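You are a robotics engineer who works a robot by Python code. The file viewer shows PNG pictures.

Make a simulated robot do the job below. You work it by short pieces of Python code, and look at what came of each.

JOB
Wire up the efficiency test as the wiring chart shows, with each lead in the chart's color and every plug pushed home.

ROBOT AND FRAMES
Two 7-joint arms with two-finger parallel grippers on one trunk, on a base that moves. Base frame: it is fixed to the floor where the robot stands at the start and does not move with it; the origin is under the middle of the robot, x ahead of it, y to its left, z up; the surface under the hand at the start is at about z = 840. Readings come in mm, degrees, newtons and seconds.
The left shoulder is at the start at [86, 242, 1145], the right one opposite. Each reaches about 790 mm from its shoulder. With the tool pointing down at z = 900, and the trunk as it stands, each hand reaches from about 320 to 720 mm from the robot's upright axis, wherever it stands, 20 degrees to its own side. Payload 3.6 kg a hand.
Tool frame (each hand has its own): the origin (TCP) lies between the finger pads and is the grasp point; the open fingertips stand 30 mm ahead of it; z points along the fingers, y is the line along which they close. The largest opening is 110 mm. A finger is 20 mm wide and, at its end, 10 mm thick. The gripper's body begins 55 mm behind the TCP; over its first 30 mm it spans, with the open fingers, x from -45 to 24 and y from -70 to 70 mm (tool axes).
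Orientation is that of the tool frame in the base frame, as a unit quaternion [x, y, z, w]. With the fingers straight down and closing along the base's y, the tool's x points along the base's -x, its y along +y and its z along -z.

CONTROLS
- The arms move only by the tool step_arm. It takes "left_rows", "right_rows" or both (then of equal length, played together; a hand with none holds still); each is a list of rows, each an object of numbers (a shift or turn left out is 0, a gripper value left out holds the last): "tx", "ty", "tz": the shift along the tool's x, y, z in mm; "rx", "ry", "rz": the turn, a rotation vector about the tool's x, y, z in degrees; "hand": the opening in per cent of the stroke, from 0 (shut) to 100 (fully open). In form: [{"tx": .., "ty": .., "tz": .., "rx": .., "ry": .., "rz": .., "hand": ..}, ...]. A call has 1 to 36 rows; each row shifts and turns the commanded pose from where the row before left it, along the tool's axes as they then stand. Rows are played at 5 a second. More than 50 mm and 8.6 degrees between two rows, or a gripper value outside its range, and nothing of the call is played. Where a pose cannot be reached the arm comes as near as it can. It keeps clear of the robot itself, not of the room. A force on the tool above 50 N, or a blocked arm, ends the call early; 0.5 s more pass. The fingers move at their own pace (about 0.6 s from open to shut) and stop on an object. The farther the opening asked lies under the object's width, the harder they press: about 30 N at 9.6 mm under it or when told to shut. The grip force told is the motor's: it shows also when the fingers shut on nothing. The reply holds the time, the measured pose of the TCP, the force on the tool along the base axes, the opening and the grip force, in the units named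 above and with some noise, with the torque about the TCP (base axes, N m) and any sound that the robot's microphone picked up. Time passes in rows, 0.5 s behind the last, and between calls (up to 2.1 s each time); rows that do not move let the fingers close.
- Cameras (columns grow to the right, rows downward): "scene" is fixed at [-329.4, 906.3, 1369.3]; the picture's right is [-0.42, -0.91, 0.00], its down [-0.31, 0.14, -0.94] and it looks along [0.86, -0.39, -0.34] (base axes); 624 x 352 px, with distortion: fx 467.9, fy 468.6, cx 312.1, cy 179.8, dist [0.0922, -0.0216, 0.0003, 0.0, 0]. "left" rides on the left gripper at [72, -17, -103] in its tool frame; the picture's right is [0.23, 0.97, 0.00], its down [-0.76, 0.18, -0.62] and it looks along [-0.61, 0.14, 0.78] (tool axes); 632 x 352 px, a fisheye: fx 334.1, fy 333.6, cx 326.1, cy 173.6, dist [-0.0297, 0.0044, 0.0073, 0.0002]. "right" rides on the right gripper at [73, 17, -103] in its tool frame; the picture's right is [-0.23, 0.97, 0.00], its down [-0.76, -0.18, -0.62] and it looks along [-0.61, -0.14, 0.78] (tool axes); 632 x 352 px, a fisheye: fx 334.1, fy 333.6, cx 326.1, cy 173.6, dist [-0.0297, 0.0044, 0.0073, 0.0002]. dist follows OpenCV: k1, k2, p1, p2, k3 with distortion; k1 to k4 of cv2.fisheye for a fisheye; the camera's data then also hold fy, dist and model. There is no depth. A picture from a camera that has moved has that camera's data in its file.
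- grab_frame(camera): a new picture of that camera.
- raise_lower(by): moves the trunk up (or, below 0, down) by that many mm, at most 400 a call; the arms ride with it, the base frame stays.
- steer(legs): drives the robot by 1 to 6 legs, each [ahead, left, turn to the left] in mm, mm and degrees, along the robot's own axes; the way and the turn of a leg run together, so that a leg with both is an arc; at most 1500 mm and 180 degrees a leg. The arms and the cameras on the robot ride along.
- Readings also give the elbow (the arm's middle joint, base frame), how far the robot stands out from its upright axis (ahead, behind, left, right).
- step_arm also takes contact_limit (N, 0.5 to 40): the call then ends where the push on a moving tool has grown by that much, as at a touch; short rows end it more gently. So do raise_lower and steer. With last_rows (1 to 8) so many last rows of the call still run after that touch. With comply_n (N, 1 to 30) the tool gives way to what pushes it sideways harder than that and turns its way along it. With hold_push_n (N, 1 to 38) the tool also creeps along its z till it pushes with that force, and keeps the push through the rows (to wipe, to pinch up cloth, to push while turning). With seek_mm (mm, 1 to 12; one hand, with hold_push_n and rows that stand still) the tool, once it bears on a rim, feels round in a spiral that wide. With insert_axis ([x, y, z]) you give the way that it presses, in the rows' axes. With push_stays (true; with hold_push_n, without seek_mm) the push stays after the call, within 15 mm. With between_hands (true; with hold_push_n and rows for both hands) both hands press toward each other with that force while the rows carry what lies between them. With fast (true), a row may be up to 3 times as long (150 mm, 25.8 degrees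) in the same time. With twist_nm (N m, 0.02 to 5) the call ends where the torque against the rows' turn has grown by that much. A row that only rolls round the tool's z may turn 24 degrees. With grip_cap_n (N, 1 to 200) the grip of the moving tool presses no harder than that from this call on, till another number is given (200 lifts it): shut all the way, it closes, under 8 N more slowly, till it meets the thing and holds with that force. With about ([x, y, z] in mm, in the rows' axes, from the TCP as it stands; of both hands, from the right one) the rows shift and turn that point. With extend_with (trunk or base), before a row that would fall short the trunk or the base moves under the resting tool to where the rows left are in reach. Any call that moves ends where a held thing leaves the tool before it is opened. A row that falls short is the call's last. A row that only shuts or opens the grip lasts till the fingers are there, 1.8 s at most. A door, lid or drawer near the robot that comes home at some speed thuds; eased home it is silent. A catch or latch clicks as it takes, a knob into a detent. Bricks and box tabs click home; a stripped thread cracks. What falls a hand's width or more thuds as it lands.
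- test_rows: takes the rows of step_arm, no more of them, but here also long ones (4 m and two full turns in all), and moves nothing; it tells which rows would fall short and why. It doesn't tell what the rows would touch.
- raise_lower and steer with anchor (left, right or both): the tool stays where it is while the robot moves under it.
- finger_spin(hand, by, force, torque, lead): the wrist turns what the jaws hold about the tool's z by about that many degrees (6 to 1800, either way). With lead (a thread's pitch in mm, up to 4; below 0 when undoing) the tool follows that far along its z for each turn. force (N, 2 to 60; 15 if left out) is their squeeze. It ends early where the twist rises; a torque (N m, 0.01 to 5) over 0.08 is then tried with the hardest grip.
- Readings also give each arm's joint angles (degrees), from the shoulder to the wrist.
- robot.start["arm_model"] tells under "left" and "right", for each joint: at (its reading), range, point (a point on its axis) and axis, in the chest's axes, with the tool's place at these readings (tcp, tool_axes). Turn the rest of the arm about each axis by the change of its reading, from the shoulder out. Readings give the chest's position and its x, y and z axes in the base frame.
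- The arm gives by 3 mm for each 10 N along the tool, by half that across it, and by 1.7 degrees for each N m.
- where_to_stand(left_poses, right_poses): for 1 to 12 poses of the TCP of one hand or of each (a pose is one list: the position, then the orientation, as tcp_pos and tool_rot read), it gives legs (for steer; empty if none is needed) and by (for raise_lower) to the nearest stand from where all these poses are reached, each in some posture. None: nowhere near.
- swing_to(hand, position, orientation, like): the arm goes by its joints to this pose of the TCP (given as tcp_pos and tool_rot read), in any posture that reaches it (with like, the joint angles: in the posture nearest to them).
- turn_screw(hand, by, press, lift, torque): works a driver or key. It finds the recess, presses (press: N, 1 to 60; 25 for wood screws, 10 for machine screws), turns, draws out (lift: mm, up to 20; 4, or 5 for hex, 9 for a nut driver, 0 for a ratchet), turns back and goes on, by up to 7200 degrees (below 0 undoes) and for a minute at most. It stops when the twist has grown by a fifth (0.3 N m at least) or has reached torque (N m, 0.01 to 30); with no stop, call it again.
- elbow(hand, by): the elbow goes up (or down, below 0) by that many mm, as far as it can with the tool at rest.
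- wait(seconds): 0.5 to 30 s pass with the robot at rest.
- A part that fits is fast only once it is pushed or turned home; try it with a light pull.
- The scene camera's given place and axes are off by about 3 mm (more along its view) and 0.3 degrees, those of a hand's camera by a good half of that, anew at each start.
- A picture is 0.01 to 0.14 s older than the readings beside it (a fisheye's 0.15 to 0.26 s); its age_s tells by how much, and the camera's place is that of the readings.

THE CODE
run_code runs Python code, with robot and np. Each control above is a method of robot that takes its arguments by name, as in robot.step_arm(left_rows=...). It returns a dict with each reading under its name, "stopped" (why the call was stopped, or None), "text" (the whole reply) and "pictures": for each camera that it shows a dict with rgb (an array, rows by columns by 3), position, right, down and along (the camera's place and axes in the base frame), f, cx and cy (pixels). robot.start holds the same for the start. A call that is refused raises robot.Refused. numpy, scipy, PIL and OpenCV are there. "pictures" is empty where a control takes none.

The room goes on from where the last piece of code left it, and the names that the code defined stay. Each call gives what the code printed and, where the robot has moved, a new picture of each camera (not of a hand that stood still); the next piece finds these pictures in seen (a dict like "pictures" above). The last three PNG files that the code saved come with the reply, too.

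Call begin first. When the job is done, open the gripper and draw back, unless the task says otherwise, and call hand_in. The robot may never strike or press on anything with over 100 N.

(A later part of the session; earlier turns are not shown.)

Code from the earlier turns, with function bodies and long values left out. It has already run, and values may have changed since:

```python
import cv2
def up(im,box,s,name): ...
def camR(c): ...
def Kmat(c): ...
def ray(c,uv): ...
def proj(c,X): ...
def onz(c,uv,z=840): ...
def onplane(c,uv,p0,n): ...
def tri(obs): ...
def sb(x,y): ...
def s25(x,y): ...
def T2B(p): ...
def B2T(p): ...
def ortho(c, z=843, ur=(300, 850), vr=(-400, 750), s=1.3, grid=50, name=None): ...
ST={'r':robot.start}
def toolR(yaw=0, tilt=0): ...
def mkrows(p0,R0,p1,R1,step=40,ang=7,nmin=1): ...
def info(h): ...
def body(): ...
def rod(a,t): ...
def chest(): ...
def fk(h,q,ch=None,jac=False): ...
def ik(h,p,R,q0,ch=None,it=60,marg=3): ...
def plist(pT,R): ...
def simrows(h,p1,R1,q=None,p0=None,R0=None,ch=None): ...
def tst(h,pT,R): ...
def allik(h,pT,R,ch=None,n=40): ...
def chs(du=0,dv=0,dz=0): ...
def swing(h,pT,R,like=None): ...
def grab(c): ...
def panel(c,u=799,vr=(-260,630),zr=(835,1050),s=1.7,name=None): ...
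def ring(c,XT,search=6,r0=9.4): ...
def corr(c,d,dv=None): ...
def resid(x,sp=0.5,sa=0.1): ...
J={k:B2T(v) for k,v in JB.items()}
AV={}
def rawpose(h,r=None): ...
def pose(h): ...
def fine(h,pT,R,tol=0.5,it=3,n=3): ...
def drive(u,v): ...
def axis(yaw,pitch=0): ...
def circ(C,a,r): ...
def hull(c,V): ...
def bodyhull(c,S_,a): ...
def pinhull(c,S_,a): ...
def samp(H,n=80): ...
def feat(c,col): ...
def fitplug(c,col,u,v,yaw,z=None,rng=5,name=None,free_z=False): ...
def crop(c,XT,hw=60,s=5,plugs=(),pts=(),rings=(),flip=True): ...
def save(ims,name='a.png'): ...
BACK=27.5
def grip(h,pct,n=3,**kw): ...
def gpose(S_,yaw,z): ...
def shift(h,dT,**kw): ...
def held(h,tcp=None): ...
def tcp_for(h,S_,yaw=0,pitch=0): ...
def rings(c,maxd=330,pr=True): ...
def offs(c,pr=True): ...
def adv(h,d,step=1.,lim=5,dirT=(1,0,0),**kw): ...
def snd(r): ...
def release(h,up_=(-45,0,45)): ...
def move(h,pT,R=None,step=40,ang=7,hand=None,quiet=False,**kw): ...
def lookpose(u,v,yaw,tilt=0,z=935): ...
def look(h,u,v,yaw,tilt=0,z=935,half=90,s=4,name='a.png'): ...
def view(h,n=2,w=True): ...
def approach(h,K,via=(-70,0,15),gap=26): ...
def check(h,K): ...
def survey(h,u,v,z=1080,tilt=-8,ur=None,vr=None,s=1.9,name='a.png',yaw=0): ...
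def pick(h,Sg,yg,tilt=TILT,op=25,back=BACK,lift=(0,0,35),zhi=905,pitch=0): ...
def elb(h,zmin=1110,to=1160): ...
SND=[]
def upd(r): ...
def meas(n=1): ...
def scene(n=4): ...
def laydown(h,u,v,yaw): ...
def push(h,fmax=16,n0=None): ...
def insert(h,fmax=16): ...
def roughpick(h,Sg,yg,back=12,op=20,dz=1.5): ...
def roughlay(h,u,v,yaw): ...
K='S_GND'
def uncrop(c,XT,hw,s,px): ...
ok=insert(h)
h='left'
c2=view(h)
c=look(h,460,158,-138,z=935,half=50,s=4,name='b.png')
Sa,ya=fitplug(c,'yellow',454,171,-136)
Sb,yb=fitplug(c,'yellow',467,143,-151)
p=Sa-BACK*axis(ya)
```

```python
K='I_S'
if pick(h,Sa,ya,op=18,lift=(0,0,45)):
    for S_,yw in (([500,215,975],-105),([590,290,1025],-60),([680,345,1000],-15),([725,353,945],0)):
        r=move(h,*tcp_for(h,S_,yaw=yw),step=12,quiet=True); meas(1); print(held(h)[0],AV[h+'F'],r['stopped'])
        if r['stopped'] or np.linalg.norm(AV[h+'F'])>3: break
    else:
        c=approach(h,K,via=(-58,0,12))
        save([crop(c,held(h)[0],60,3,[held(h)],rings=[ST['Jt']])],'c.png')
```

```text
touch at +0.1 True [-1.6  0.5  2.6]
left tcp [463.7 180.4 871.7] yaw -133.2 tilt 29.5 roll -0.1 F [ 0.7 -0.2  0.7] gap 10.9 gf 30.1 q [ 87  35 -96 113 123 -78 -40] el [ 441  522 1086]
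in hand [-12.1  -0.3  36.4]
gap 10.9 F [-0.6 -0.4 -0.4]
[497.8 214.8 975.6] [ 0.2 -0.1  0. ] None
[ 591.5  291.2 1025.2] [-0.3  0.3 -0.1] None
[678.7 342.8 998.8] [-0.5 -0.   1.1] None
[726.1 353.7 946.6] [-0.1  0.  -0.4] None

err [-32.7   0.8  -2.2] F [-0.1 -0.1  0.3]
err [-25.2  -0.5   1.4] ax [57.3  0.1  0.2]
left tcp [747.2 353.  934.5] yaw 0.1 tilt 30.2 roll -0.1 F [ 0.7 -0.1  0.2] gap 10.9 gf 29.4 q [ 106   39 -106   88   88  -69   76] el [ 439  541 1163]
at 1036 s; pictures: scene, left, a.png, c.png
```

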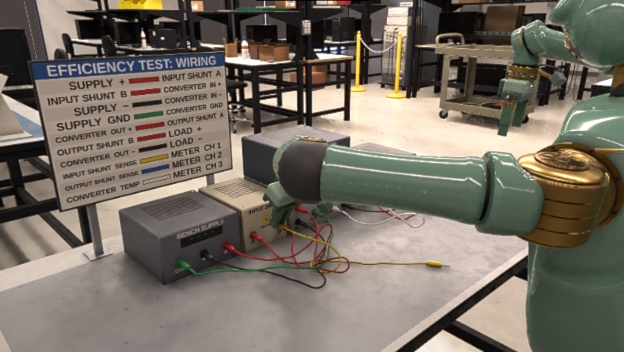

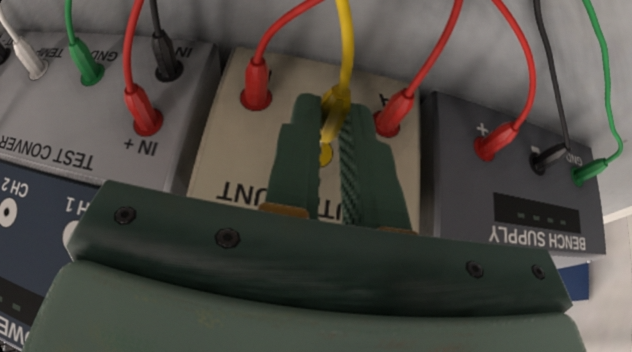

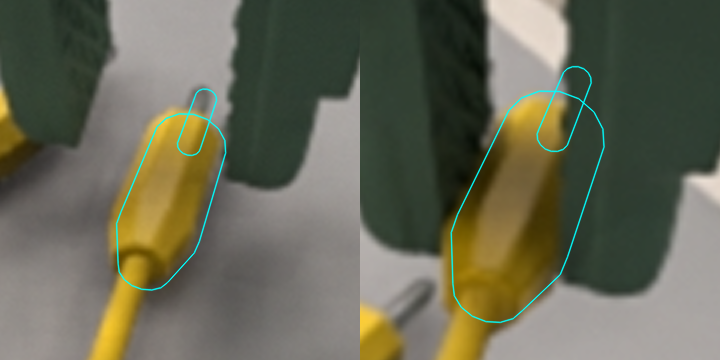

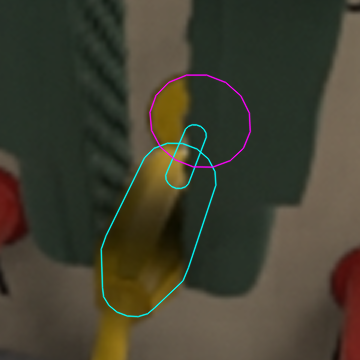

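```python
ST['Jt']=ST['Jt']+np.array([0,0,0.3])
if insert(h):
    release(h); check(h,K)
    move(h,[680,340,1050],toolR(0,20),quiet=True)
    move(h,[510,230,1030],toolR(-80,0),hand=100,quiet=True); elb(h,1200,1230)
    c=look(h,469,145,-145,z=935,half=50,s=3.5,name='a.png'); elb(h,1170,1190)
    Sb,yb=fitplug(c,'yellow',469,145,-148)
    save([crop(c,Sb-12*axis(yb),45,4,[(Sb,axis(yb))])],'c.png')
```

```text
half [-11.1   1.    0.1] [-2.8 -0.7 -4.8]  []
-9.2:2N -5.9:3N -4.3:3N -3.7:6N -2.9:9N -2.5:11N -0.1:9N 0.6:9N* 1.5:13N 0.8:17N end [0.8 0.2 0.8] [-16.9   0.5  -2.4] [(1048.7, 'heard: snap')]
left tcp [728.7 353.2 994.3] yaw 0.3 tilt 30.2 roll 0.1 F [ 0.4 -0.1  0.3] gap 22.2 gf 0.0 q [ 114   42 -106   94   95  -76   79] el [ 426  555 1192]
left tcp [490.6 160.4 934.9] yaw -144.9 tilt -0.1 roll 0.1 F [-0.4  1.1  0.8] gap 110.0 gf 0.1 q [  98   21  -91  115  122 -109  -16] el [ 482  452 1132]
elbow 1129 -> 1181 
plug centre [470.4 145.2] yaw -146.6 score 0.290
at 1065 s; pictures: scene, left, b.png, a.png, c.png
```

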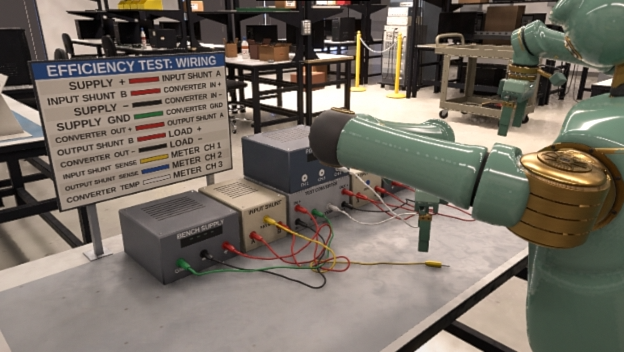

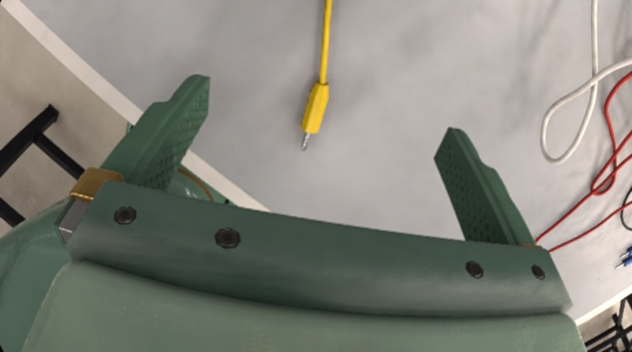

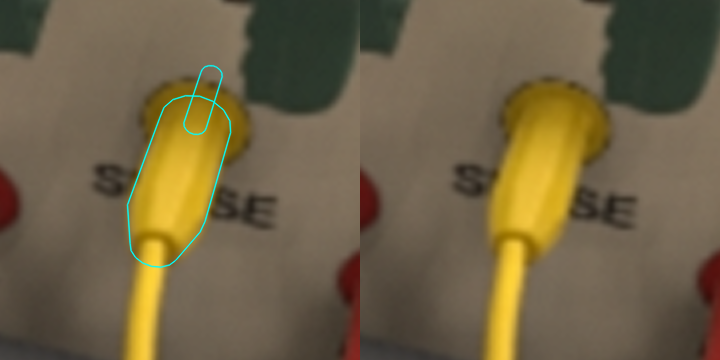

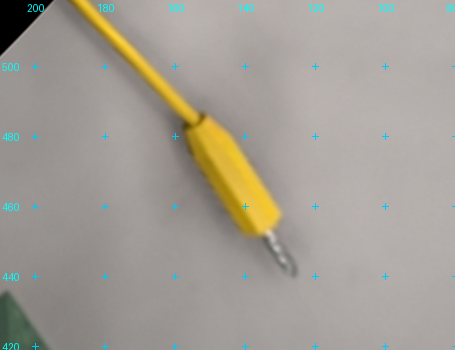

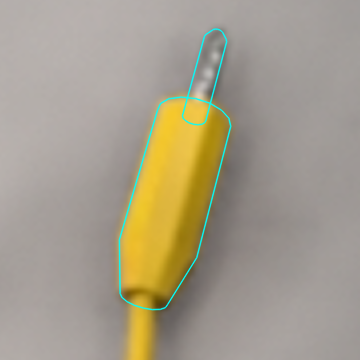

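```python
K='M1'
if pick(h,Sb,yb,op=24,lift=(0,0,45)):
    for S_,yw in (([505,185,965],-110),([590,215,1010],-60),([680,228,1010],-15),([725,228,998],0)):
        r=move(h,*tcp_for(h,S_,yaw=yw),step=12,quiet=True); meas(1); print(held(h)[0],AV[h+'F'],r['stopped'])
        if r['stopped'] or np.linalg.norm(AV[h+'F'])>3: break
    else:
        c=approach(h,K,via=None)
        save([crop(c,held(h)[0],60,3,[held(h)],rings=[ST['Jt']])],'c.png')
```

```text
touch at -0.3 True [-0.9  0.4  0.6]
left tcp [477.4 150.1 871.4] yaw -146.7 tilt 29.5 roll 0.2 F [ 0.6 -0.4  0.9] gap 11.0 gf 29.4 q [ 89  26 -95 103 131 -86 -50] el [ 466  475 1083]
in hand [-9.8  0.2 34.7]
gap 11.0 F [-0.4  0.3  0.6]
[502.8 185.6 964.6] [ 0.9  0.3 -0.6] None
[ 589.9  215.7 1009.5] [ 0.6  0.4 -0.7] None
[ 681.4  228.6 1010.4] [ 0.3  0.2 -0.7] None
[723.9 228.  998.3] [0.5 0.3 0.2] None
M2(-0.7,-0.9) O_S(-1.9,-1.4)
  offset [-1.1 -0.4 -0.4] rms px 0.03
err [-32.6  -1.2  -0.4] F [ 0.7  0.6 -0.7]
err [-26.2   0.1  -0.2] ax [57.3  0.1 -0. ]
left tcp [ 749.5  228.2 1008.9] yaw 0.1 tilt 30.0 roll 0.0 F [-0.5  0.1  0.4] gap 11.0 gf 29.6 q [ 116   20 -110   81  100  -75   86] el [ 473  451 1220]
at 1087 s; pictures: scene, left, a.png, c.png
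```

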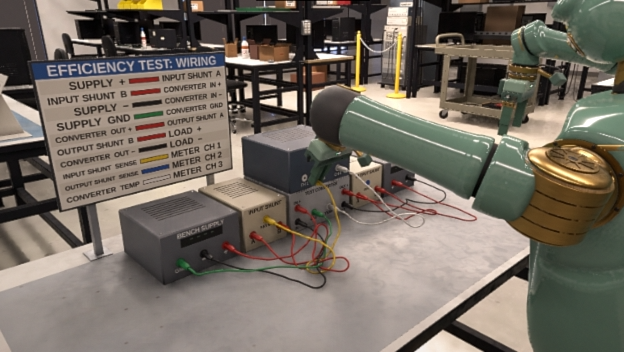

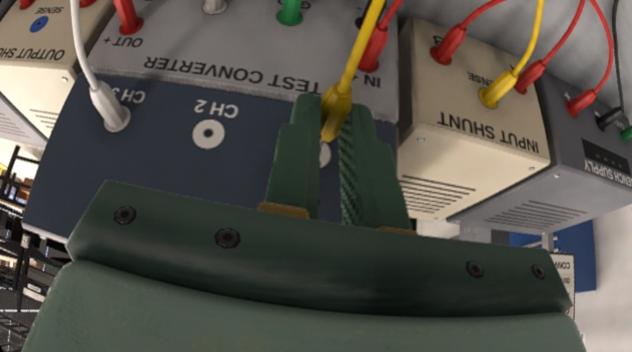

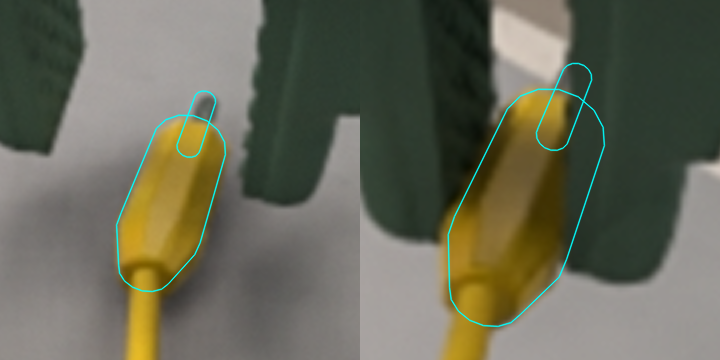

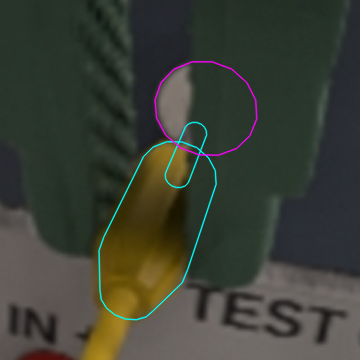

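```python
if insert(h):
    release(h); check(h,K)
    move(h,[620,330,1110],toolR(0,20),hand=100,quiet=True)
    move(h,[480,430,1110],toolR(-20,10),quiet=True)
    drive(99,-70)
    h='right'
    move(h,[600,-340,1020],toolR(90,0),quiet=True); elb(h,1170,1200)
    tst(h,*lookpose(688,-340,120,0,940))
    c=look(h,688,-340,120,z=940,half=55,s=3.5,name='a.png')
    Sa,ya=fitplug(c,'blue',694,-319,165); Sb,yb=fitplug(c,'blue',684,-357,165)
    save([crop(c,s_-12*axis(y_),45,4,[(s_,axis(y_))]) for s_,y_ in ((Sa,ya),(Sb,yb))],'c.png')
```

```text
half [-12.5   1.3  -1.5] [-3.  -1.3  0.5]  []
-8.9:3N -7.2:4N -5.0:6N -4.4:7N -4.0:9N -1.9:8N -0.1:8N* 0.4:10N -0.2:14N -0.5:19N end [-0.5  0.2 -1.3] [-18.5   0.4  -0.1] [(1099.2, 'heard: snap')]
left tcp [ 729.7  229.  1066.6] yaw 0.0 tilt 30.0 roll 0.2 F [ 0.7  0.2 -0.6] gap 22.1 gf 0.1 q [ 122   22 -107   85  107  -82   88] el [ 461  460 1253]
None
base [102.6 -67.6] hd 0.0 chest [ 168.   -68.8 1151.6] bow 10.5 travel [-265.0, 498.0] out [449.0, 318.0, 600.0, 599.0] t 1114.8
every row is in reach | model [  95.3   40.4  -84.7   72.2  121.5 -110.5  -52.5] 0.018898344572392443
right tcp [ 701.1 -365.   937.8] yaw 119.9 tilt -0.3 roll 0.1 F [-0.2 -0.6  0.3] gap 110.0 gf 0.1 q [  97   41  -87   73  122 -110  -52] el [ 443 -493 1133]
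plug centre [ 692.4 -323.3] yaw 169.0 score 0.302
plug centre [ 683.9 -357.2] yaw 165.6 score 0.322
at 1120 s; pictures: scene, right, left, b.png, a.png, c.png
```

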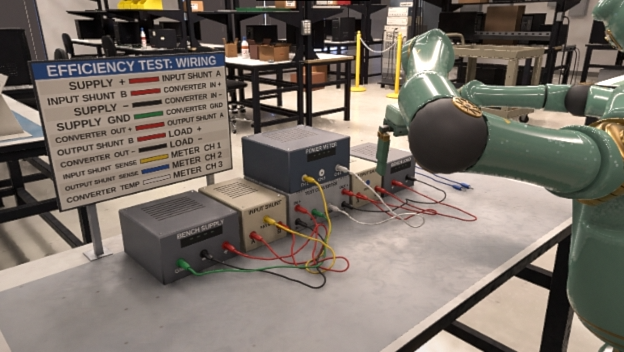

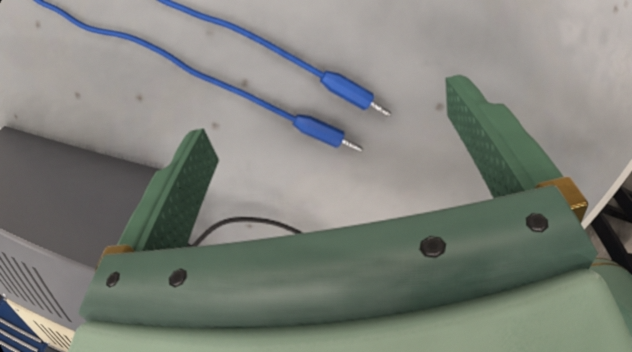

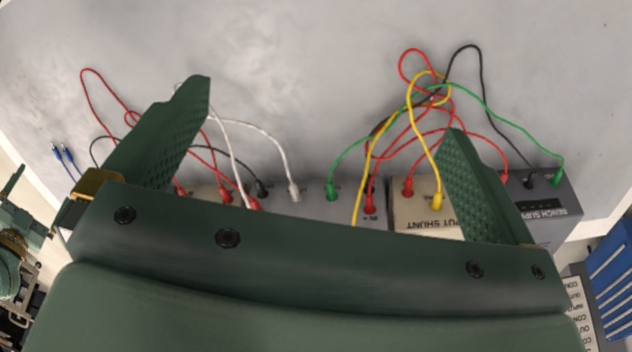

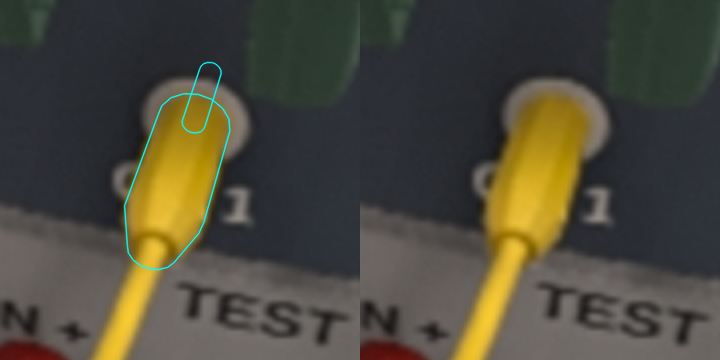

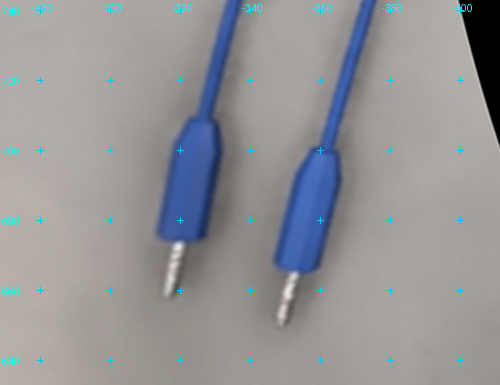

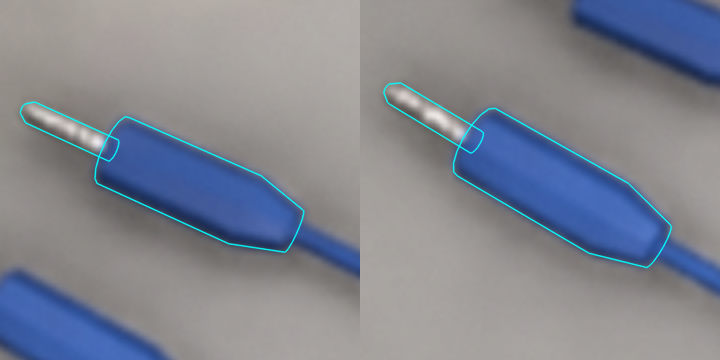

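```python
if roughpick(h,Sa,ya,back=12,op=20):
    shift(h,[-20,5,18],step=12,quiet=True)
    move(h,[540,-305,890],toolR(150,0),step=12,quiet=True)
    roughlay(h,500,-285,130)
    elb(h,1120,1170)
    move(h,[660,-360,950],toolR(120,0),hand=100,quiet=True)
    c=look(h,680,-355,120,z=940,half=60,s=3,name='a.png')
    Sb,yb=fitplug(c,'blue',684,-357,165)
    save([crop(c,Sb-12*axis(yb),45,4,[(Sb,axis(yb))])],'c.png')
```

```text
right tcp [ 686.7 -322.4  871.1] yaw 169.1 tilt 0.0 roll 0.1 F [-0.6  0.5 -0.6] gap 11.1 gf 29.6 q [  85   38  -80   77  111 -106  -97] el [ 443 -483 1080]
elbow 1117 -> 1172 
right tcp [ 694.2 -378.6  938.6] yaw 119.8 tilt 0.0 roll 0.0 F [ 0.   0.1 -0.2] gap 109.3 gf 0.0 q [ 107   43 -105   75  127  -98  -59] el [ 433 -501 1168]
plug centre [ 679.1 -354. ] yaw 141.9 score 0.001
at 1138 s; pictures: scene, right, a.png, c.png
```

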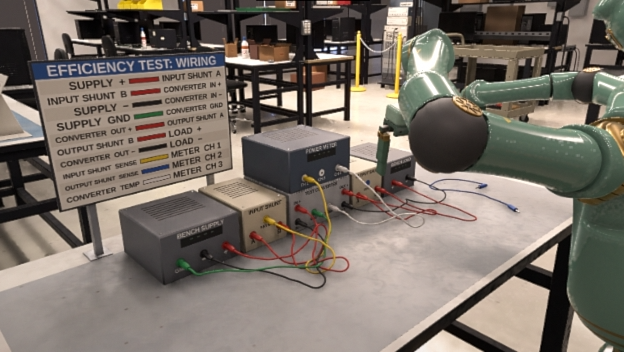

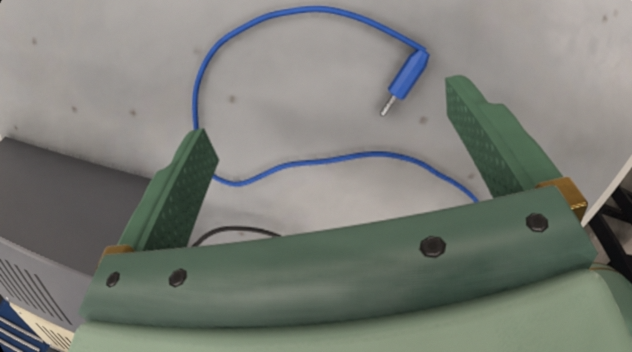

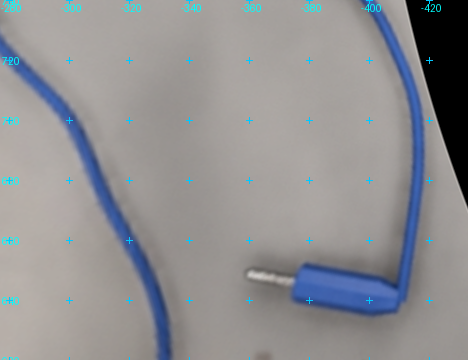

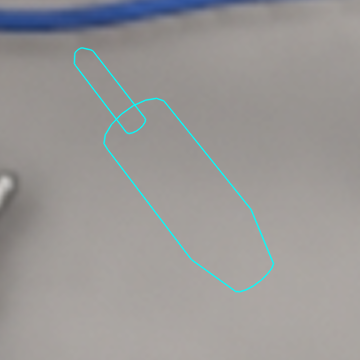

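```python
c=look(h,644,-392,85,z=940,name=None)
Sb,yb=fitplug(c,'blue',644,-392,80)
K='O_S'
if pick(h,Sb,yb,op=22,lift=(0,0,50)):
    for S_,yw in (([620,-290,980],60),([640,-130,1000],25),([690,-25,965],0),([730,-16,930],0)):
        r=move(h,*tcp_for(h,S_,yaw=yw),step=12,quiet=True); meas(1); print(held(h)[0],AV[h+'F'],r['stopped'])
        if r['stopped'] or np.linalg.norm(AV[h+'F'])>3: break
    else:
        c=approach(h,K,via=(-55,0,10))
        save([crop(c,held(h)[0],60,3,[held(h)],rings=[ST['Jt']])],'c.png')
```

```text
right tcp [ 641.1 -420.1  940.5] yaw 85.0 tilt -0.1 roll 0.2 F [0.1 0.7 0.3] gap 109.3 gf 0.2 q [ 115   55 -113   90  127  -94  -24] el [ 386 -548 1184]
plug centre [ 642.8 -393.5] yaw 80.5 score 0.295
touch at +0.6 True [ 0.5 -0.3  1.3]
right tcp [ 639.6 -405.2  871.3] yaw 80.5 tilt 30.2 roll -0.1 F [0.9 0.3 0.8] gap 10.9 gf 30.1 q [  94   62 -102   83  138  -69  -53] el [ 358 -572 1125]
in hand [-12.4  -1.1  36.5]
gap 10.9 F [-0.3 -1.4  0. ]
[ 620.2 -288.4  979.6] [-0.1  0.3 -0.2] None
[ 641.7 -129.7 1001.8] [ 0.4 -0.1 -0.3] None
[688.5 -24.1 962.2] [-0.3 -0.3  0.3] None
[730.3 -17.3 929.7] [-0.3 -0.2 -0.5] None

err [-33.6  -0.1   0.1] F [ 0.8 -0.3 -0.4]
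err [-24.    0.8  -0.5] ax [57.3  0.1  0.2]
right tcp [748.  -15.7 932.7] yaw 0.1 tilt 30.2 roll 0.2 F [-0.4  0.1 -0.4] gap 10.9 gf 30.6 q [ 108   -6 -113   60   99  -73   94] el [ 496 -253 1170]
at 1167 s; pictures: scene, right, a.png, c.png
```

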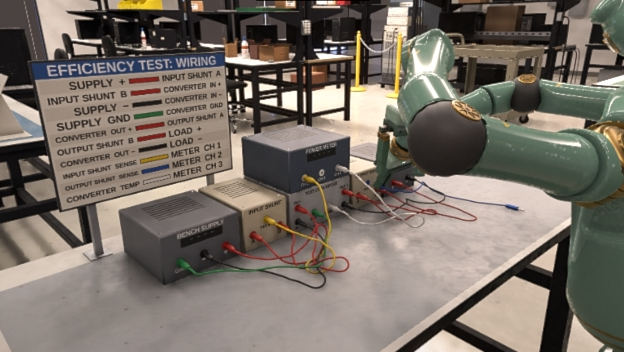

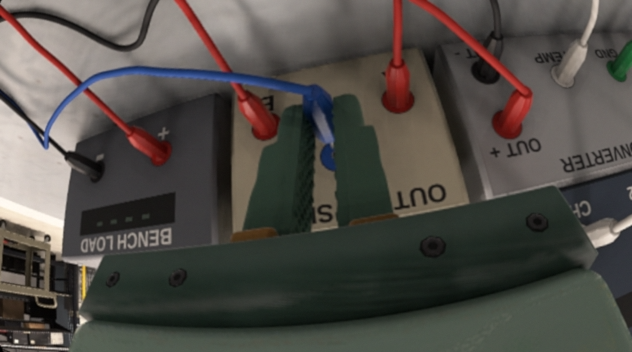

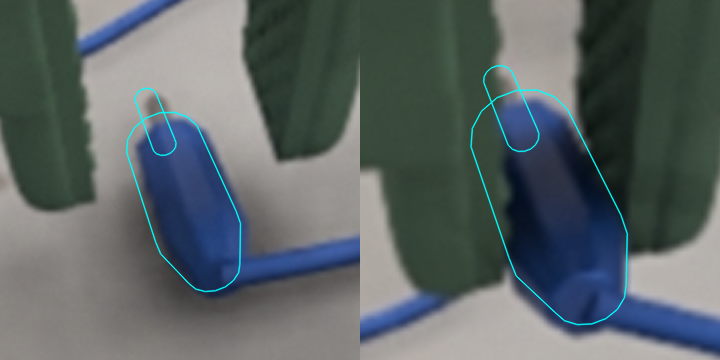

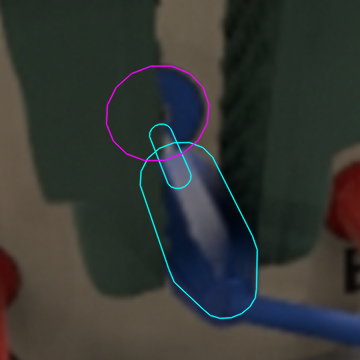

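```python
ST['Jt']=ST['Jt']+np.array([0,0,0.6])
if insert(h):
    release(h); check(h,K)
    move(h,[660,-60,1050],toolR(0,20),hand=100,quiet=True)
    move(h,[530,-260,1020],toolR(90,0),quiet=True); elb(h,1170,1200)
    c=look(h,505,-280,115,z=945,half=70,s=3,name='a.png')
```

```text
half [-11.4  -1.    0.1] [ 0.3 -0.9 -0.7]  []
-10.1:2N -7.2:2N -4.6:1N -3.4:4N -3.6:5N -2.8:7N -3.0:11N 1.2:7N 1.7:8N* 2.1:11N 2.1:14N 2.7:18N end [ 2.7 -1.5 -0.6] [-18.1  -2.9  -2.1] [(1181.4, 'heard: snap')]
right tcp [729.4 -15.6 991.2] yaw 0.2 tilt 30.2 roll 0.2 F [-0.3 -0.4 -0.6] gap 21.9 gf 0.2 q [ 114   -3 -110   67  104  -79   97] el [ 491 -266 1212]
right tcp [ 518.4 -307.   946.9] yaw 115.1 tilt 0.3 roll 0.4 F [-0.6  0.3  0.4] gap 110.0 gf 0.0 q [ 102   58  -92  125  125 -108  -14] el [ 382 -560 1141]
at 1198 s; pictures: scene, right, b.png, a.png
```

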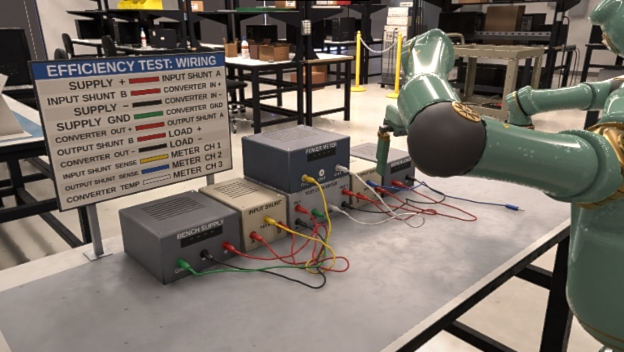

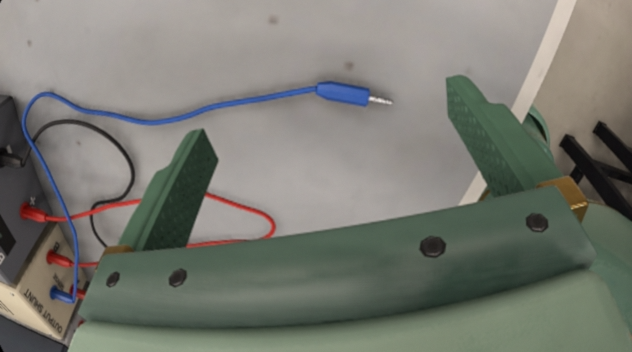

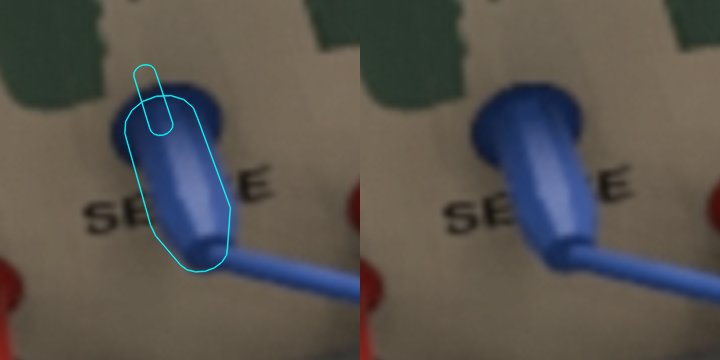

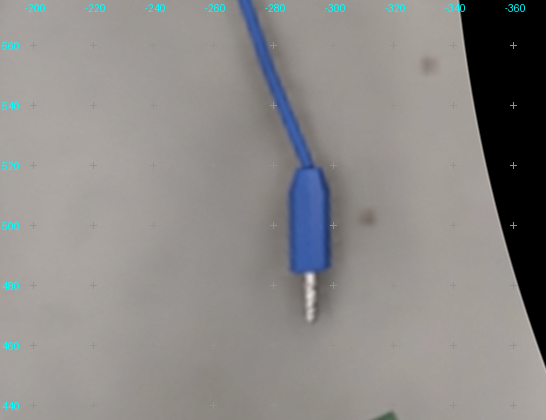

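```python
elb(h,1180,1200)
c=look(h,502,-292,165,z=940,name=None); elb(h,1170,1190)
Sb,yb=fitplug(c,'blue',502,-292,180)
p=Sb-BACK*axis(yb); p[2]=871; tst(h,p,toolR(yb,30))
K='M2'
if pick(h,Sb,yb,op=24,lift=(0,0,50)):
    for S_,yw in (([510,-220,990],130),([540,-80,1040],75)):
        r=move(h,*tcp_for(h,S_,yaw=yw),step=12,quiet=True); meas(1); print(held(h)[0],AV[h+'F'],r['stopped'])
    r=upd(robot.steer(legs=[[-4,220,0]],anchor='right')); print(r['stopped']); body(); info(h); info('left')
```

```text
elbow 1141 -> 1198 
right tcp [ 529.3 -299.   938.8] yaw 165.1 tilt -0.5 roll -0.1 F [ 0.6 -0.8 -0.5] gap 110.0 gf 0.0 q [ 112   55 -107  123  120  -96  -69] el [ 389 -550 1178]
plug centre [ 503.6 -291.1] yaw 180.7 score 0.316
every row is in reach | model [ 101.1   42.6 -110.6   99.   145.5 -106.6  -94.7] 0.008563206310607247
touch at +0.1 True [ 1.1 -0.1  1.3]
right tcp [ 513.3 -292.4  871.2] yaw -179.4 tilt 29.7 roll 0.1 F [ 0.1  0.6 -0.1] gap 10.8 gf 29.8 q [ 100   43 -109  100  145 -108  -93] el [ 437 -504 1132]
in hand [-10.7  -1.4  35.1]
gap 10.8 F [ 0.4  0.4 -0.6]
[ 508.8 -219.2  990.5] [-0.2  0.6 -0.8] None
[ 540.3  -79.5 1039.4] [-0.2  0.1  0. ] None
None
base [ 99.5 146.5] hd 0.1 chest [ 166.1  150.9 1144. ] bow 10.9 travel [-257.0, 506.0] out [487.0, 317.0, 600.0, 603.0] t 1223.1
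right tcp [ 532.3 -107.6 1064.5] yaw 75.2 tilt 29.8 roll -0.0 F [ 0.4 -0.9  0.4] gap 10.8 gf 30.2 q [ 145   72 -123  120  144  -78  -12] el [ 284 -379 1213]
left tcp [ 482.3  456.1 1109.6] yaw -19.8 tilt 9.8 roll -0.1 F [ 0.3 -0.6  0. ] gap 109.7 gf 0.0 q [ 149   73 -110  128  150 -116   73] el [ 272  682 1221]
at 1223 s; pictures: scene, right, left, a.png
```

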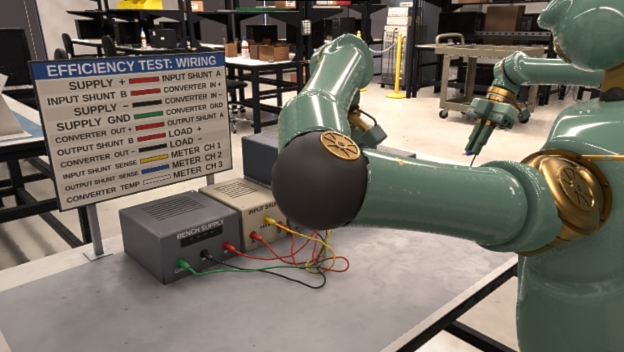

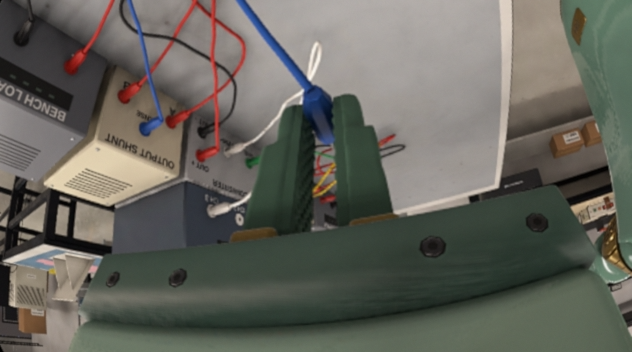

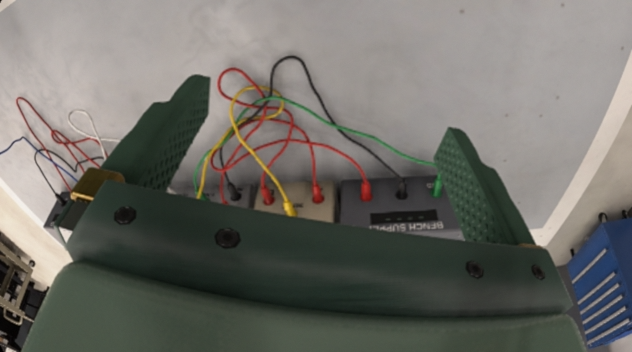

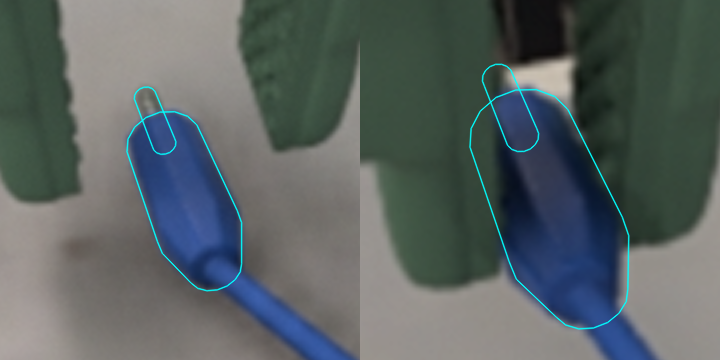

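```python
for S_,yw in (([590,70,1045],40),([670,160,1025],10),([725,168,998],0)):
    r=move(h,*tcp_for(h,S_,yaw=yw),step=12,quiet=True); meas(1); print(held(h)[0],AV[h+'F'],r['stopped'])
    if r['stopped'] or np.linalg.norm(AV[h+'F'])>3: break
else:
    c=approach(h,K,via=None)
    save([crop(c,held(h)[0],60,4,[held(h)],rings=[ST['Jt']])],'c.png')
```

```text
[ 590.3   71.9 1046.3] [ 0.  -0.5 -0.2] None
[ 670.2  159.  1025.1] [ 0.2 -0.1 -0.9] None
[725.  167.  997.1] [-0.1 -1.   0.4] None

err [-33.7   0.9   0.2] F [-0.3  0.5  0.1]
err [-24.2  -1.5  -0.7] ax [57.3 -0.2  0.1]
right tcp [ 750.1  167.1 1006.9] yaw -0.2 tilt 30.1 roll -0.1 F [-0.3  0.2 -0.6] gap 10.8 gf 29.6 q [ 124   -4 -124   65  116  -66   87] el [ 477  -50 1253]
at 1236 s; pictures: scene, right, c.png
```

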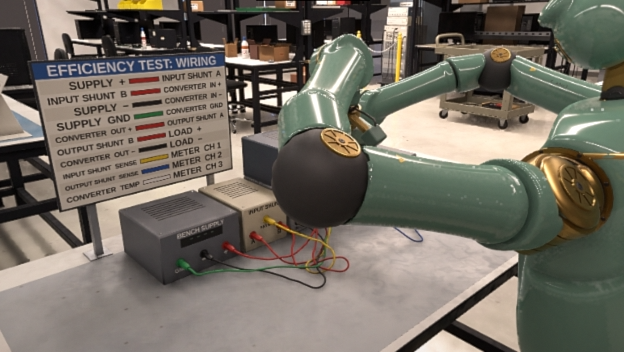

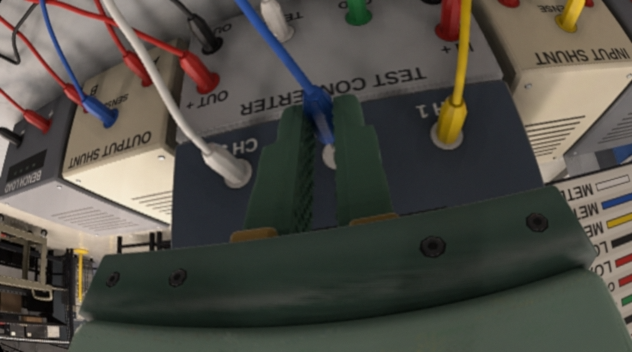

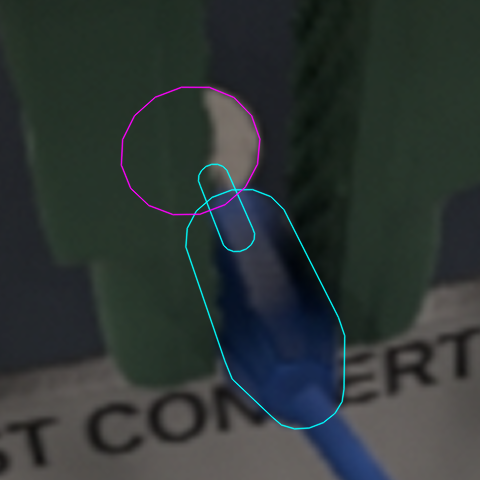

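```python
shift(h,[-1,1.4,0.6],quiet=True); c=view(h); print(held(h)[0]-ST['Jt'])
save([crop(c,held(h)[0],60,3,[held(h)],rings=[ST['Jt']])],'c.png')
if insert(h):
    release(h); check(h,K)
```

```text
[-27.2   0.3   0.9]
half [-9.7  0.  -0.7] [-2.5 -2.8  0. ]  []
-6.8:3N -5.4:5N -4.9:6N -7.6:10N -1.6:8N* -0.1:8N 0.6:11N 1.2:17N end [ 1.2  0.6 -0.2] [-16.5  -4.4  -2.2] [(1246.2, 'heard: snap')]
right tcp [ 725.9  168.9 1067.6] yaw 0.2 tilt 30.3 roll -0.1 F [-0.4 -0.2  0.5] gap 21.4 gf 0.1 q [ 130   -1 -120   70  120  -73   89] el [ 462  -59 1285]
at 1257 s; pictures: scene, right, c.png, b.png
```

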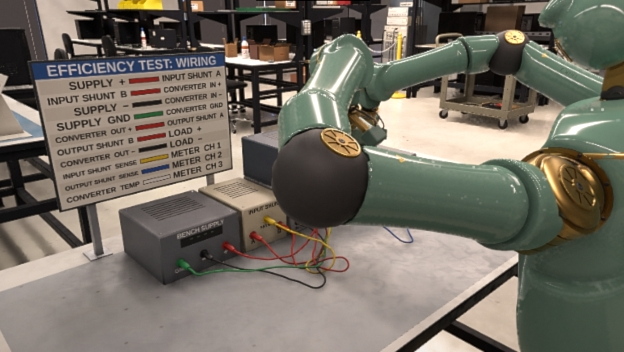

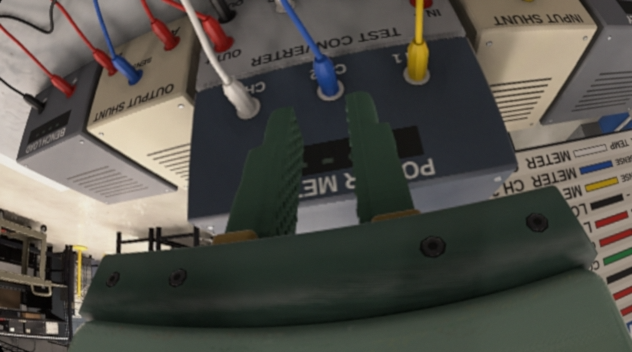

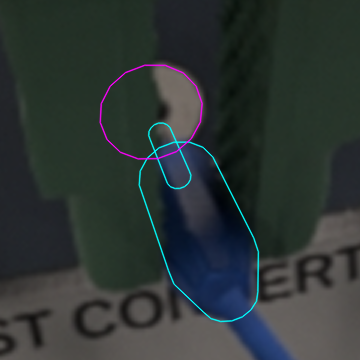

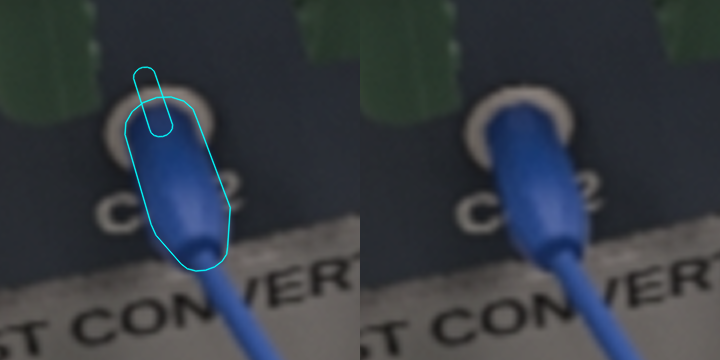

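```python
FV={}
def shot(h,pT,R,ks):
    move(h,pT,R,hand=100,quiet=True); c=view(h,n=3)
    for k in ks: FV[k]=c
    return c
move('right',[680,150,1085],toolR(0,15),quiet=True)
shot('right',[715,168,1060],toolR(0,0),['M1','M2','M3'])
shot('right',[700,110,1045],toolR(0,-3),['C_TEMP','C_OUT+','C_OUT-'])
move('right',[700,-10,1030],toolR(0,0),quiet=True)
shot('right',[725,-18,985],toolR(0,0),['O_A','O_S','O_B'])
shot('right',[735,-170,965],toolR(0,0),['L_+','L_-'])
move('right',[560,-200,1100],toolR(10,10),quiet=True)
move('left',[660,330,1090],toolR(0,10),quiet=True)
shot('left',[700,228,1050],toolR(0,-3),['C_IN+','C_IN-','C_GND'])
move('left',[700,350,1040],toolR(0,0),quiet=True)
shot('left',[725,353,995],toolR(0,0),['I_A','I_S','I_B'])
shot('left',[735,523,975],toolR(0,0),['S_GND','S_-','S_+'])
tiles=[]
for k in J:
    t=crop(FV[k],J[k]-[15,0,0],32,4); cv2.putText(t,k,(4,16),cv2.FONT_HERSHEY_SIMPLEX,0.55,(0,255,255),1,cv2.LINE_AA)
    for X in (J[k],J[k]-[34,0,0]):
        uv=proj(FV[k],T2B(X)); u0=proj(FV[k],T2B(J[k]-[15,0,0])); q=255-(uv-(u0.astype(int)-32))*4; cv2.drawMarker(t,tuple(int(a) for a in q),(0,255,255),cv2.MARKER_CROSS,7,1)
    tiles.append(t)
save(np.vstack([np.hstack(tiles[i:i+5]) for i in range(0,20,5)]),'a.png')
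move('left',[660,560,1180],toolR(0,45),quiet=True); info('left'); c=view('left',n=3)
save(cv2.resize(c['rgb'][::-1,::-1].copy(),None,fx=2,fy=2,interpolation=cv2.INTER_CUBIC),'b.png')
```

```text
left tcp [ 660.1  559.  1180.3] yaw -0.0 tilt 44.7 roll -0.2 F [-1.1  0.3 -0.2] gap 109.7 gf 0.1 q [126  73 -91 104 106 -87  58] el [ 287  680 1202]
at 1277 s; pictures: scene, right, left, a.png, b.png
```

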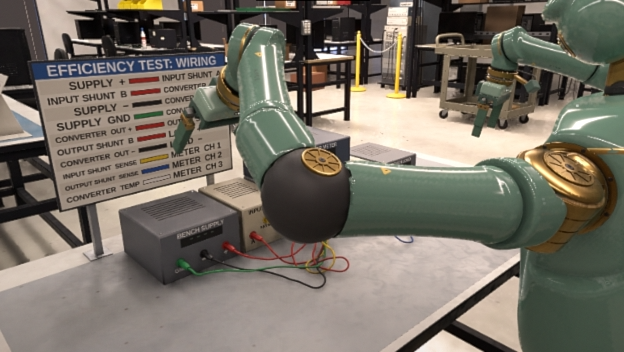

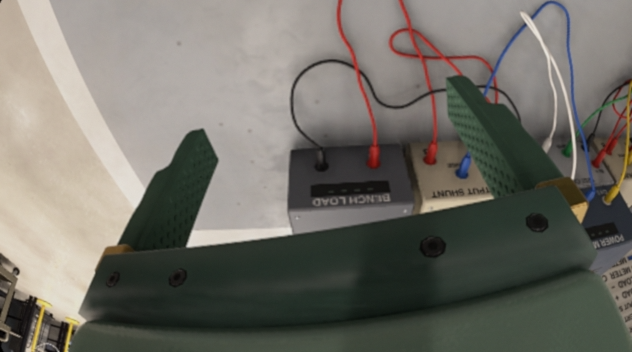

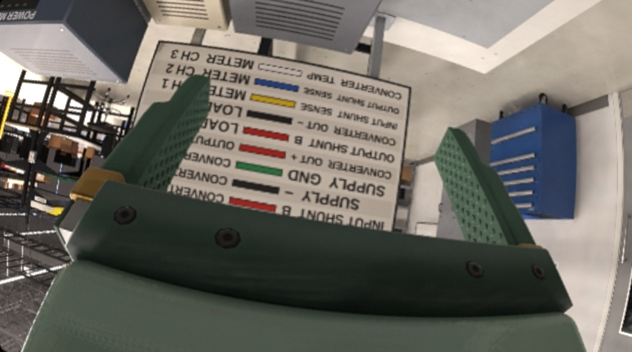

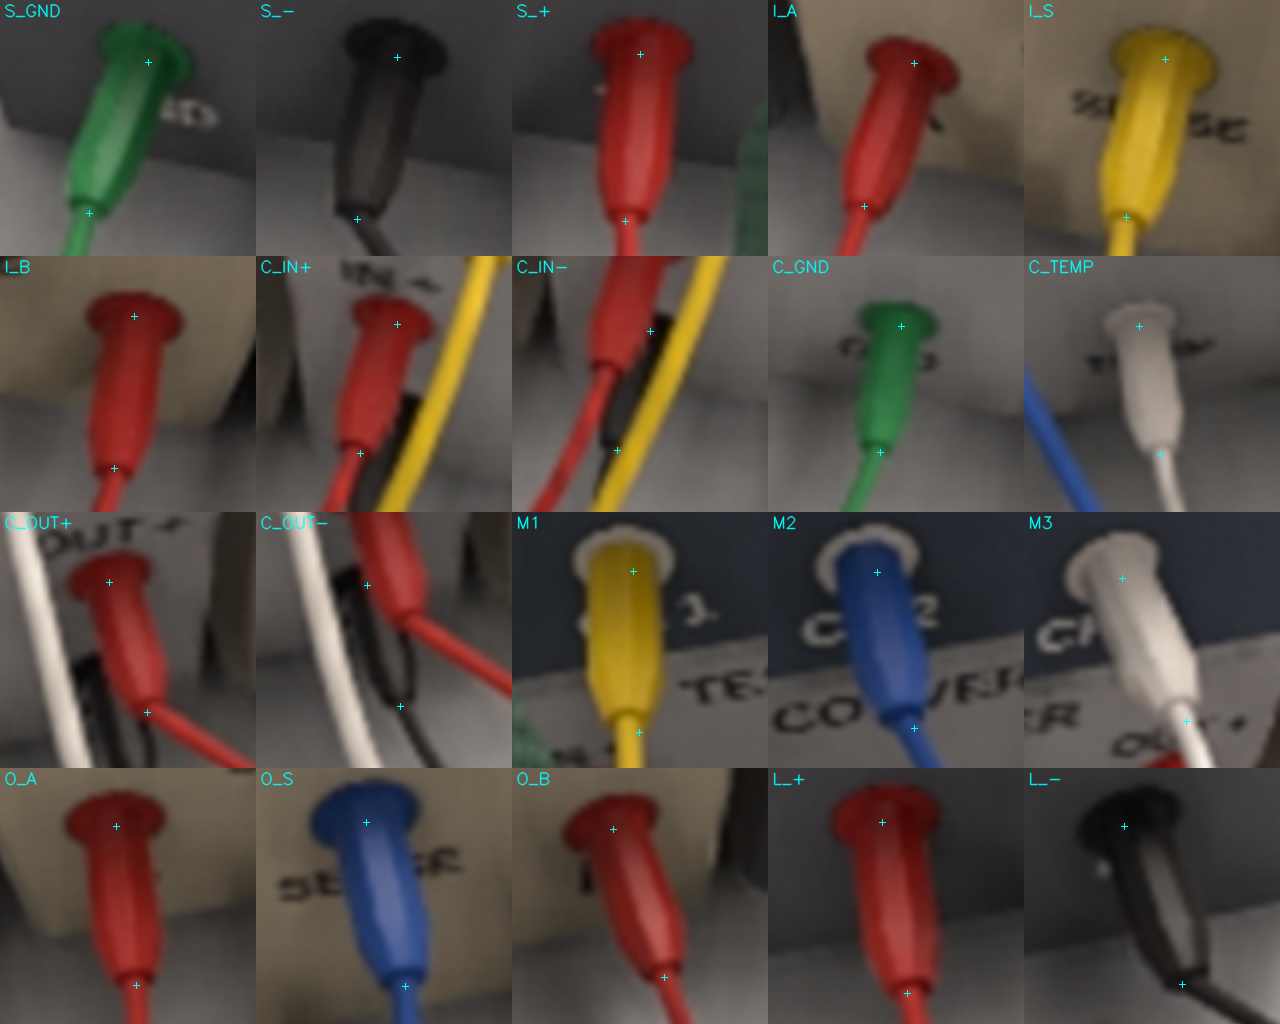

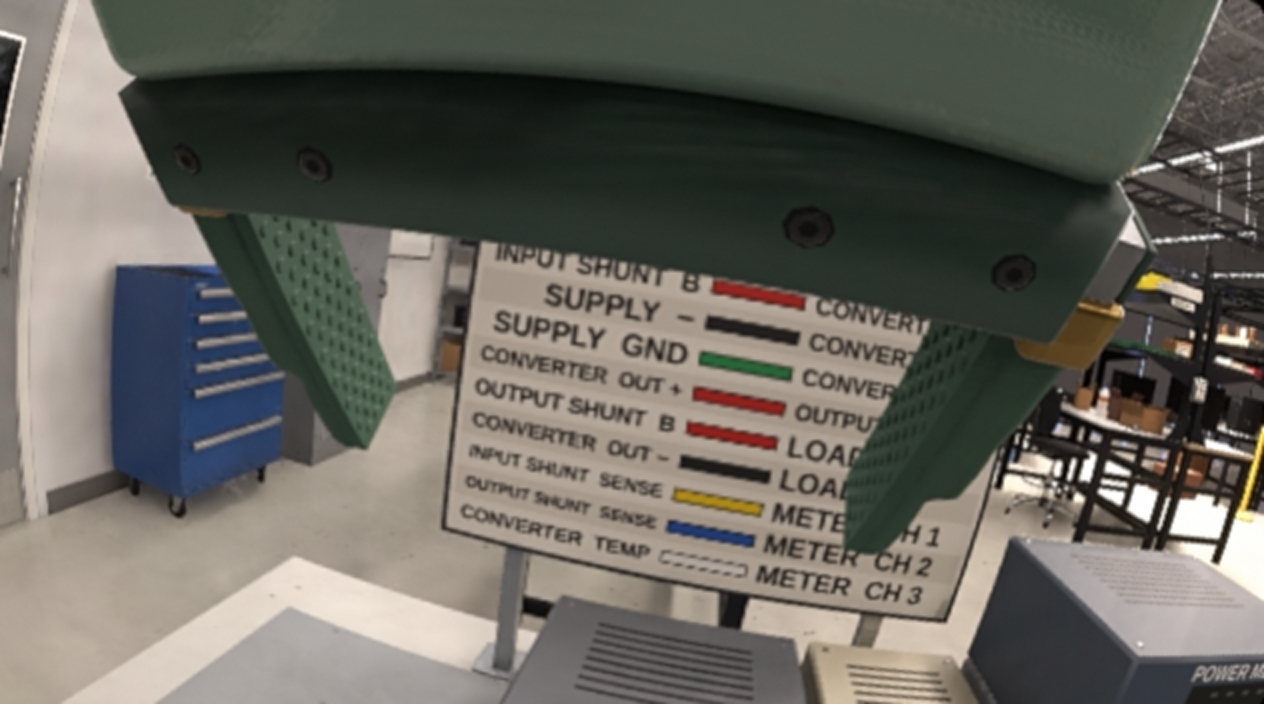

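```python
move('left',[650,470,1215],toolR(0,50),quiet=True); c=view('left',n=3)
save(cv2.resize(c['rgb'][::-1,::-1][100:352,180:520].copy(),None,fx=3,fy=3,interpolation=cv2.INTER_CUBIC),'b.png')
move('left',[480,400,1200],toolR(0,15),quiet=True)
move('right',[480,-130,1180],toolR(10,10),quiet=True)
drive(0,0); meas(2); info('left'); info('right')
cs=scene(); up(cs['rgb'],(105,115,505,305),3.5,'a.png')
print([s for s in SND if 'snap' not in s[1]])
```

```text
None
base [-1.3  5. ] hd 0.2 chest [  64.4    4.4 1152.9] bow 10.4 travel [-266.0, 497.0] out [418.0, 302.0, 560.0, 576.0] t 1284.9
left tcp [ 383.2  254.1 1199.8] yaw -0.2 tilt 15.1 roll -0.1 F [ 1.1 -0.7 -0.2] gap 109.7 gf 0.1 q [ 155   58 -104  122  158 -119  103] el [ 197  493 1300]
right tcp [ 380.6 -276.3 1180.3] yaw 10.2 tilt 10.0 roll -0.1 F [ 0.4 -1.   0.8] gap 109.9 gf 0.1 q [ 142   64  -93  121  164 -130   97] el [ 204 -510 1259]
[]
at 1286 s; pictures: scene, right, left, b.png, a.png
```

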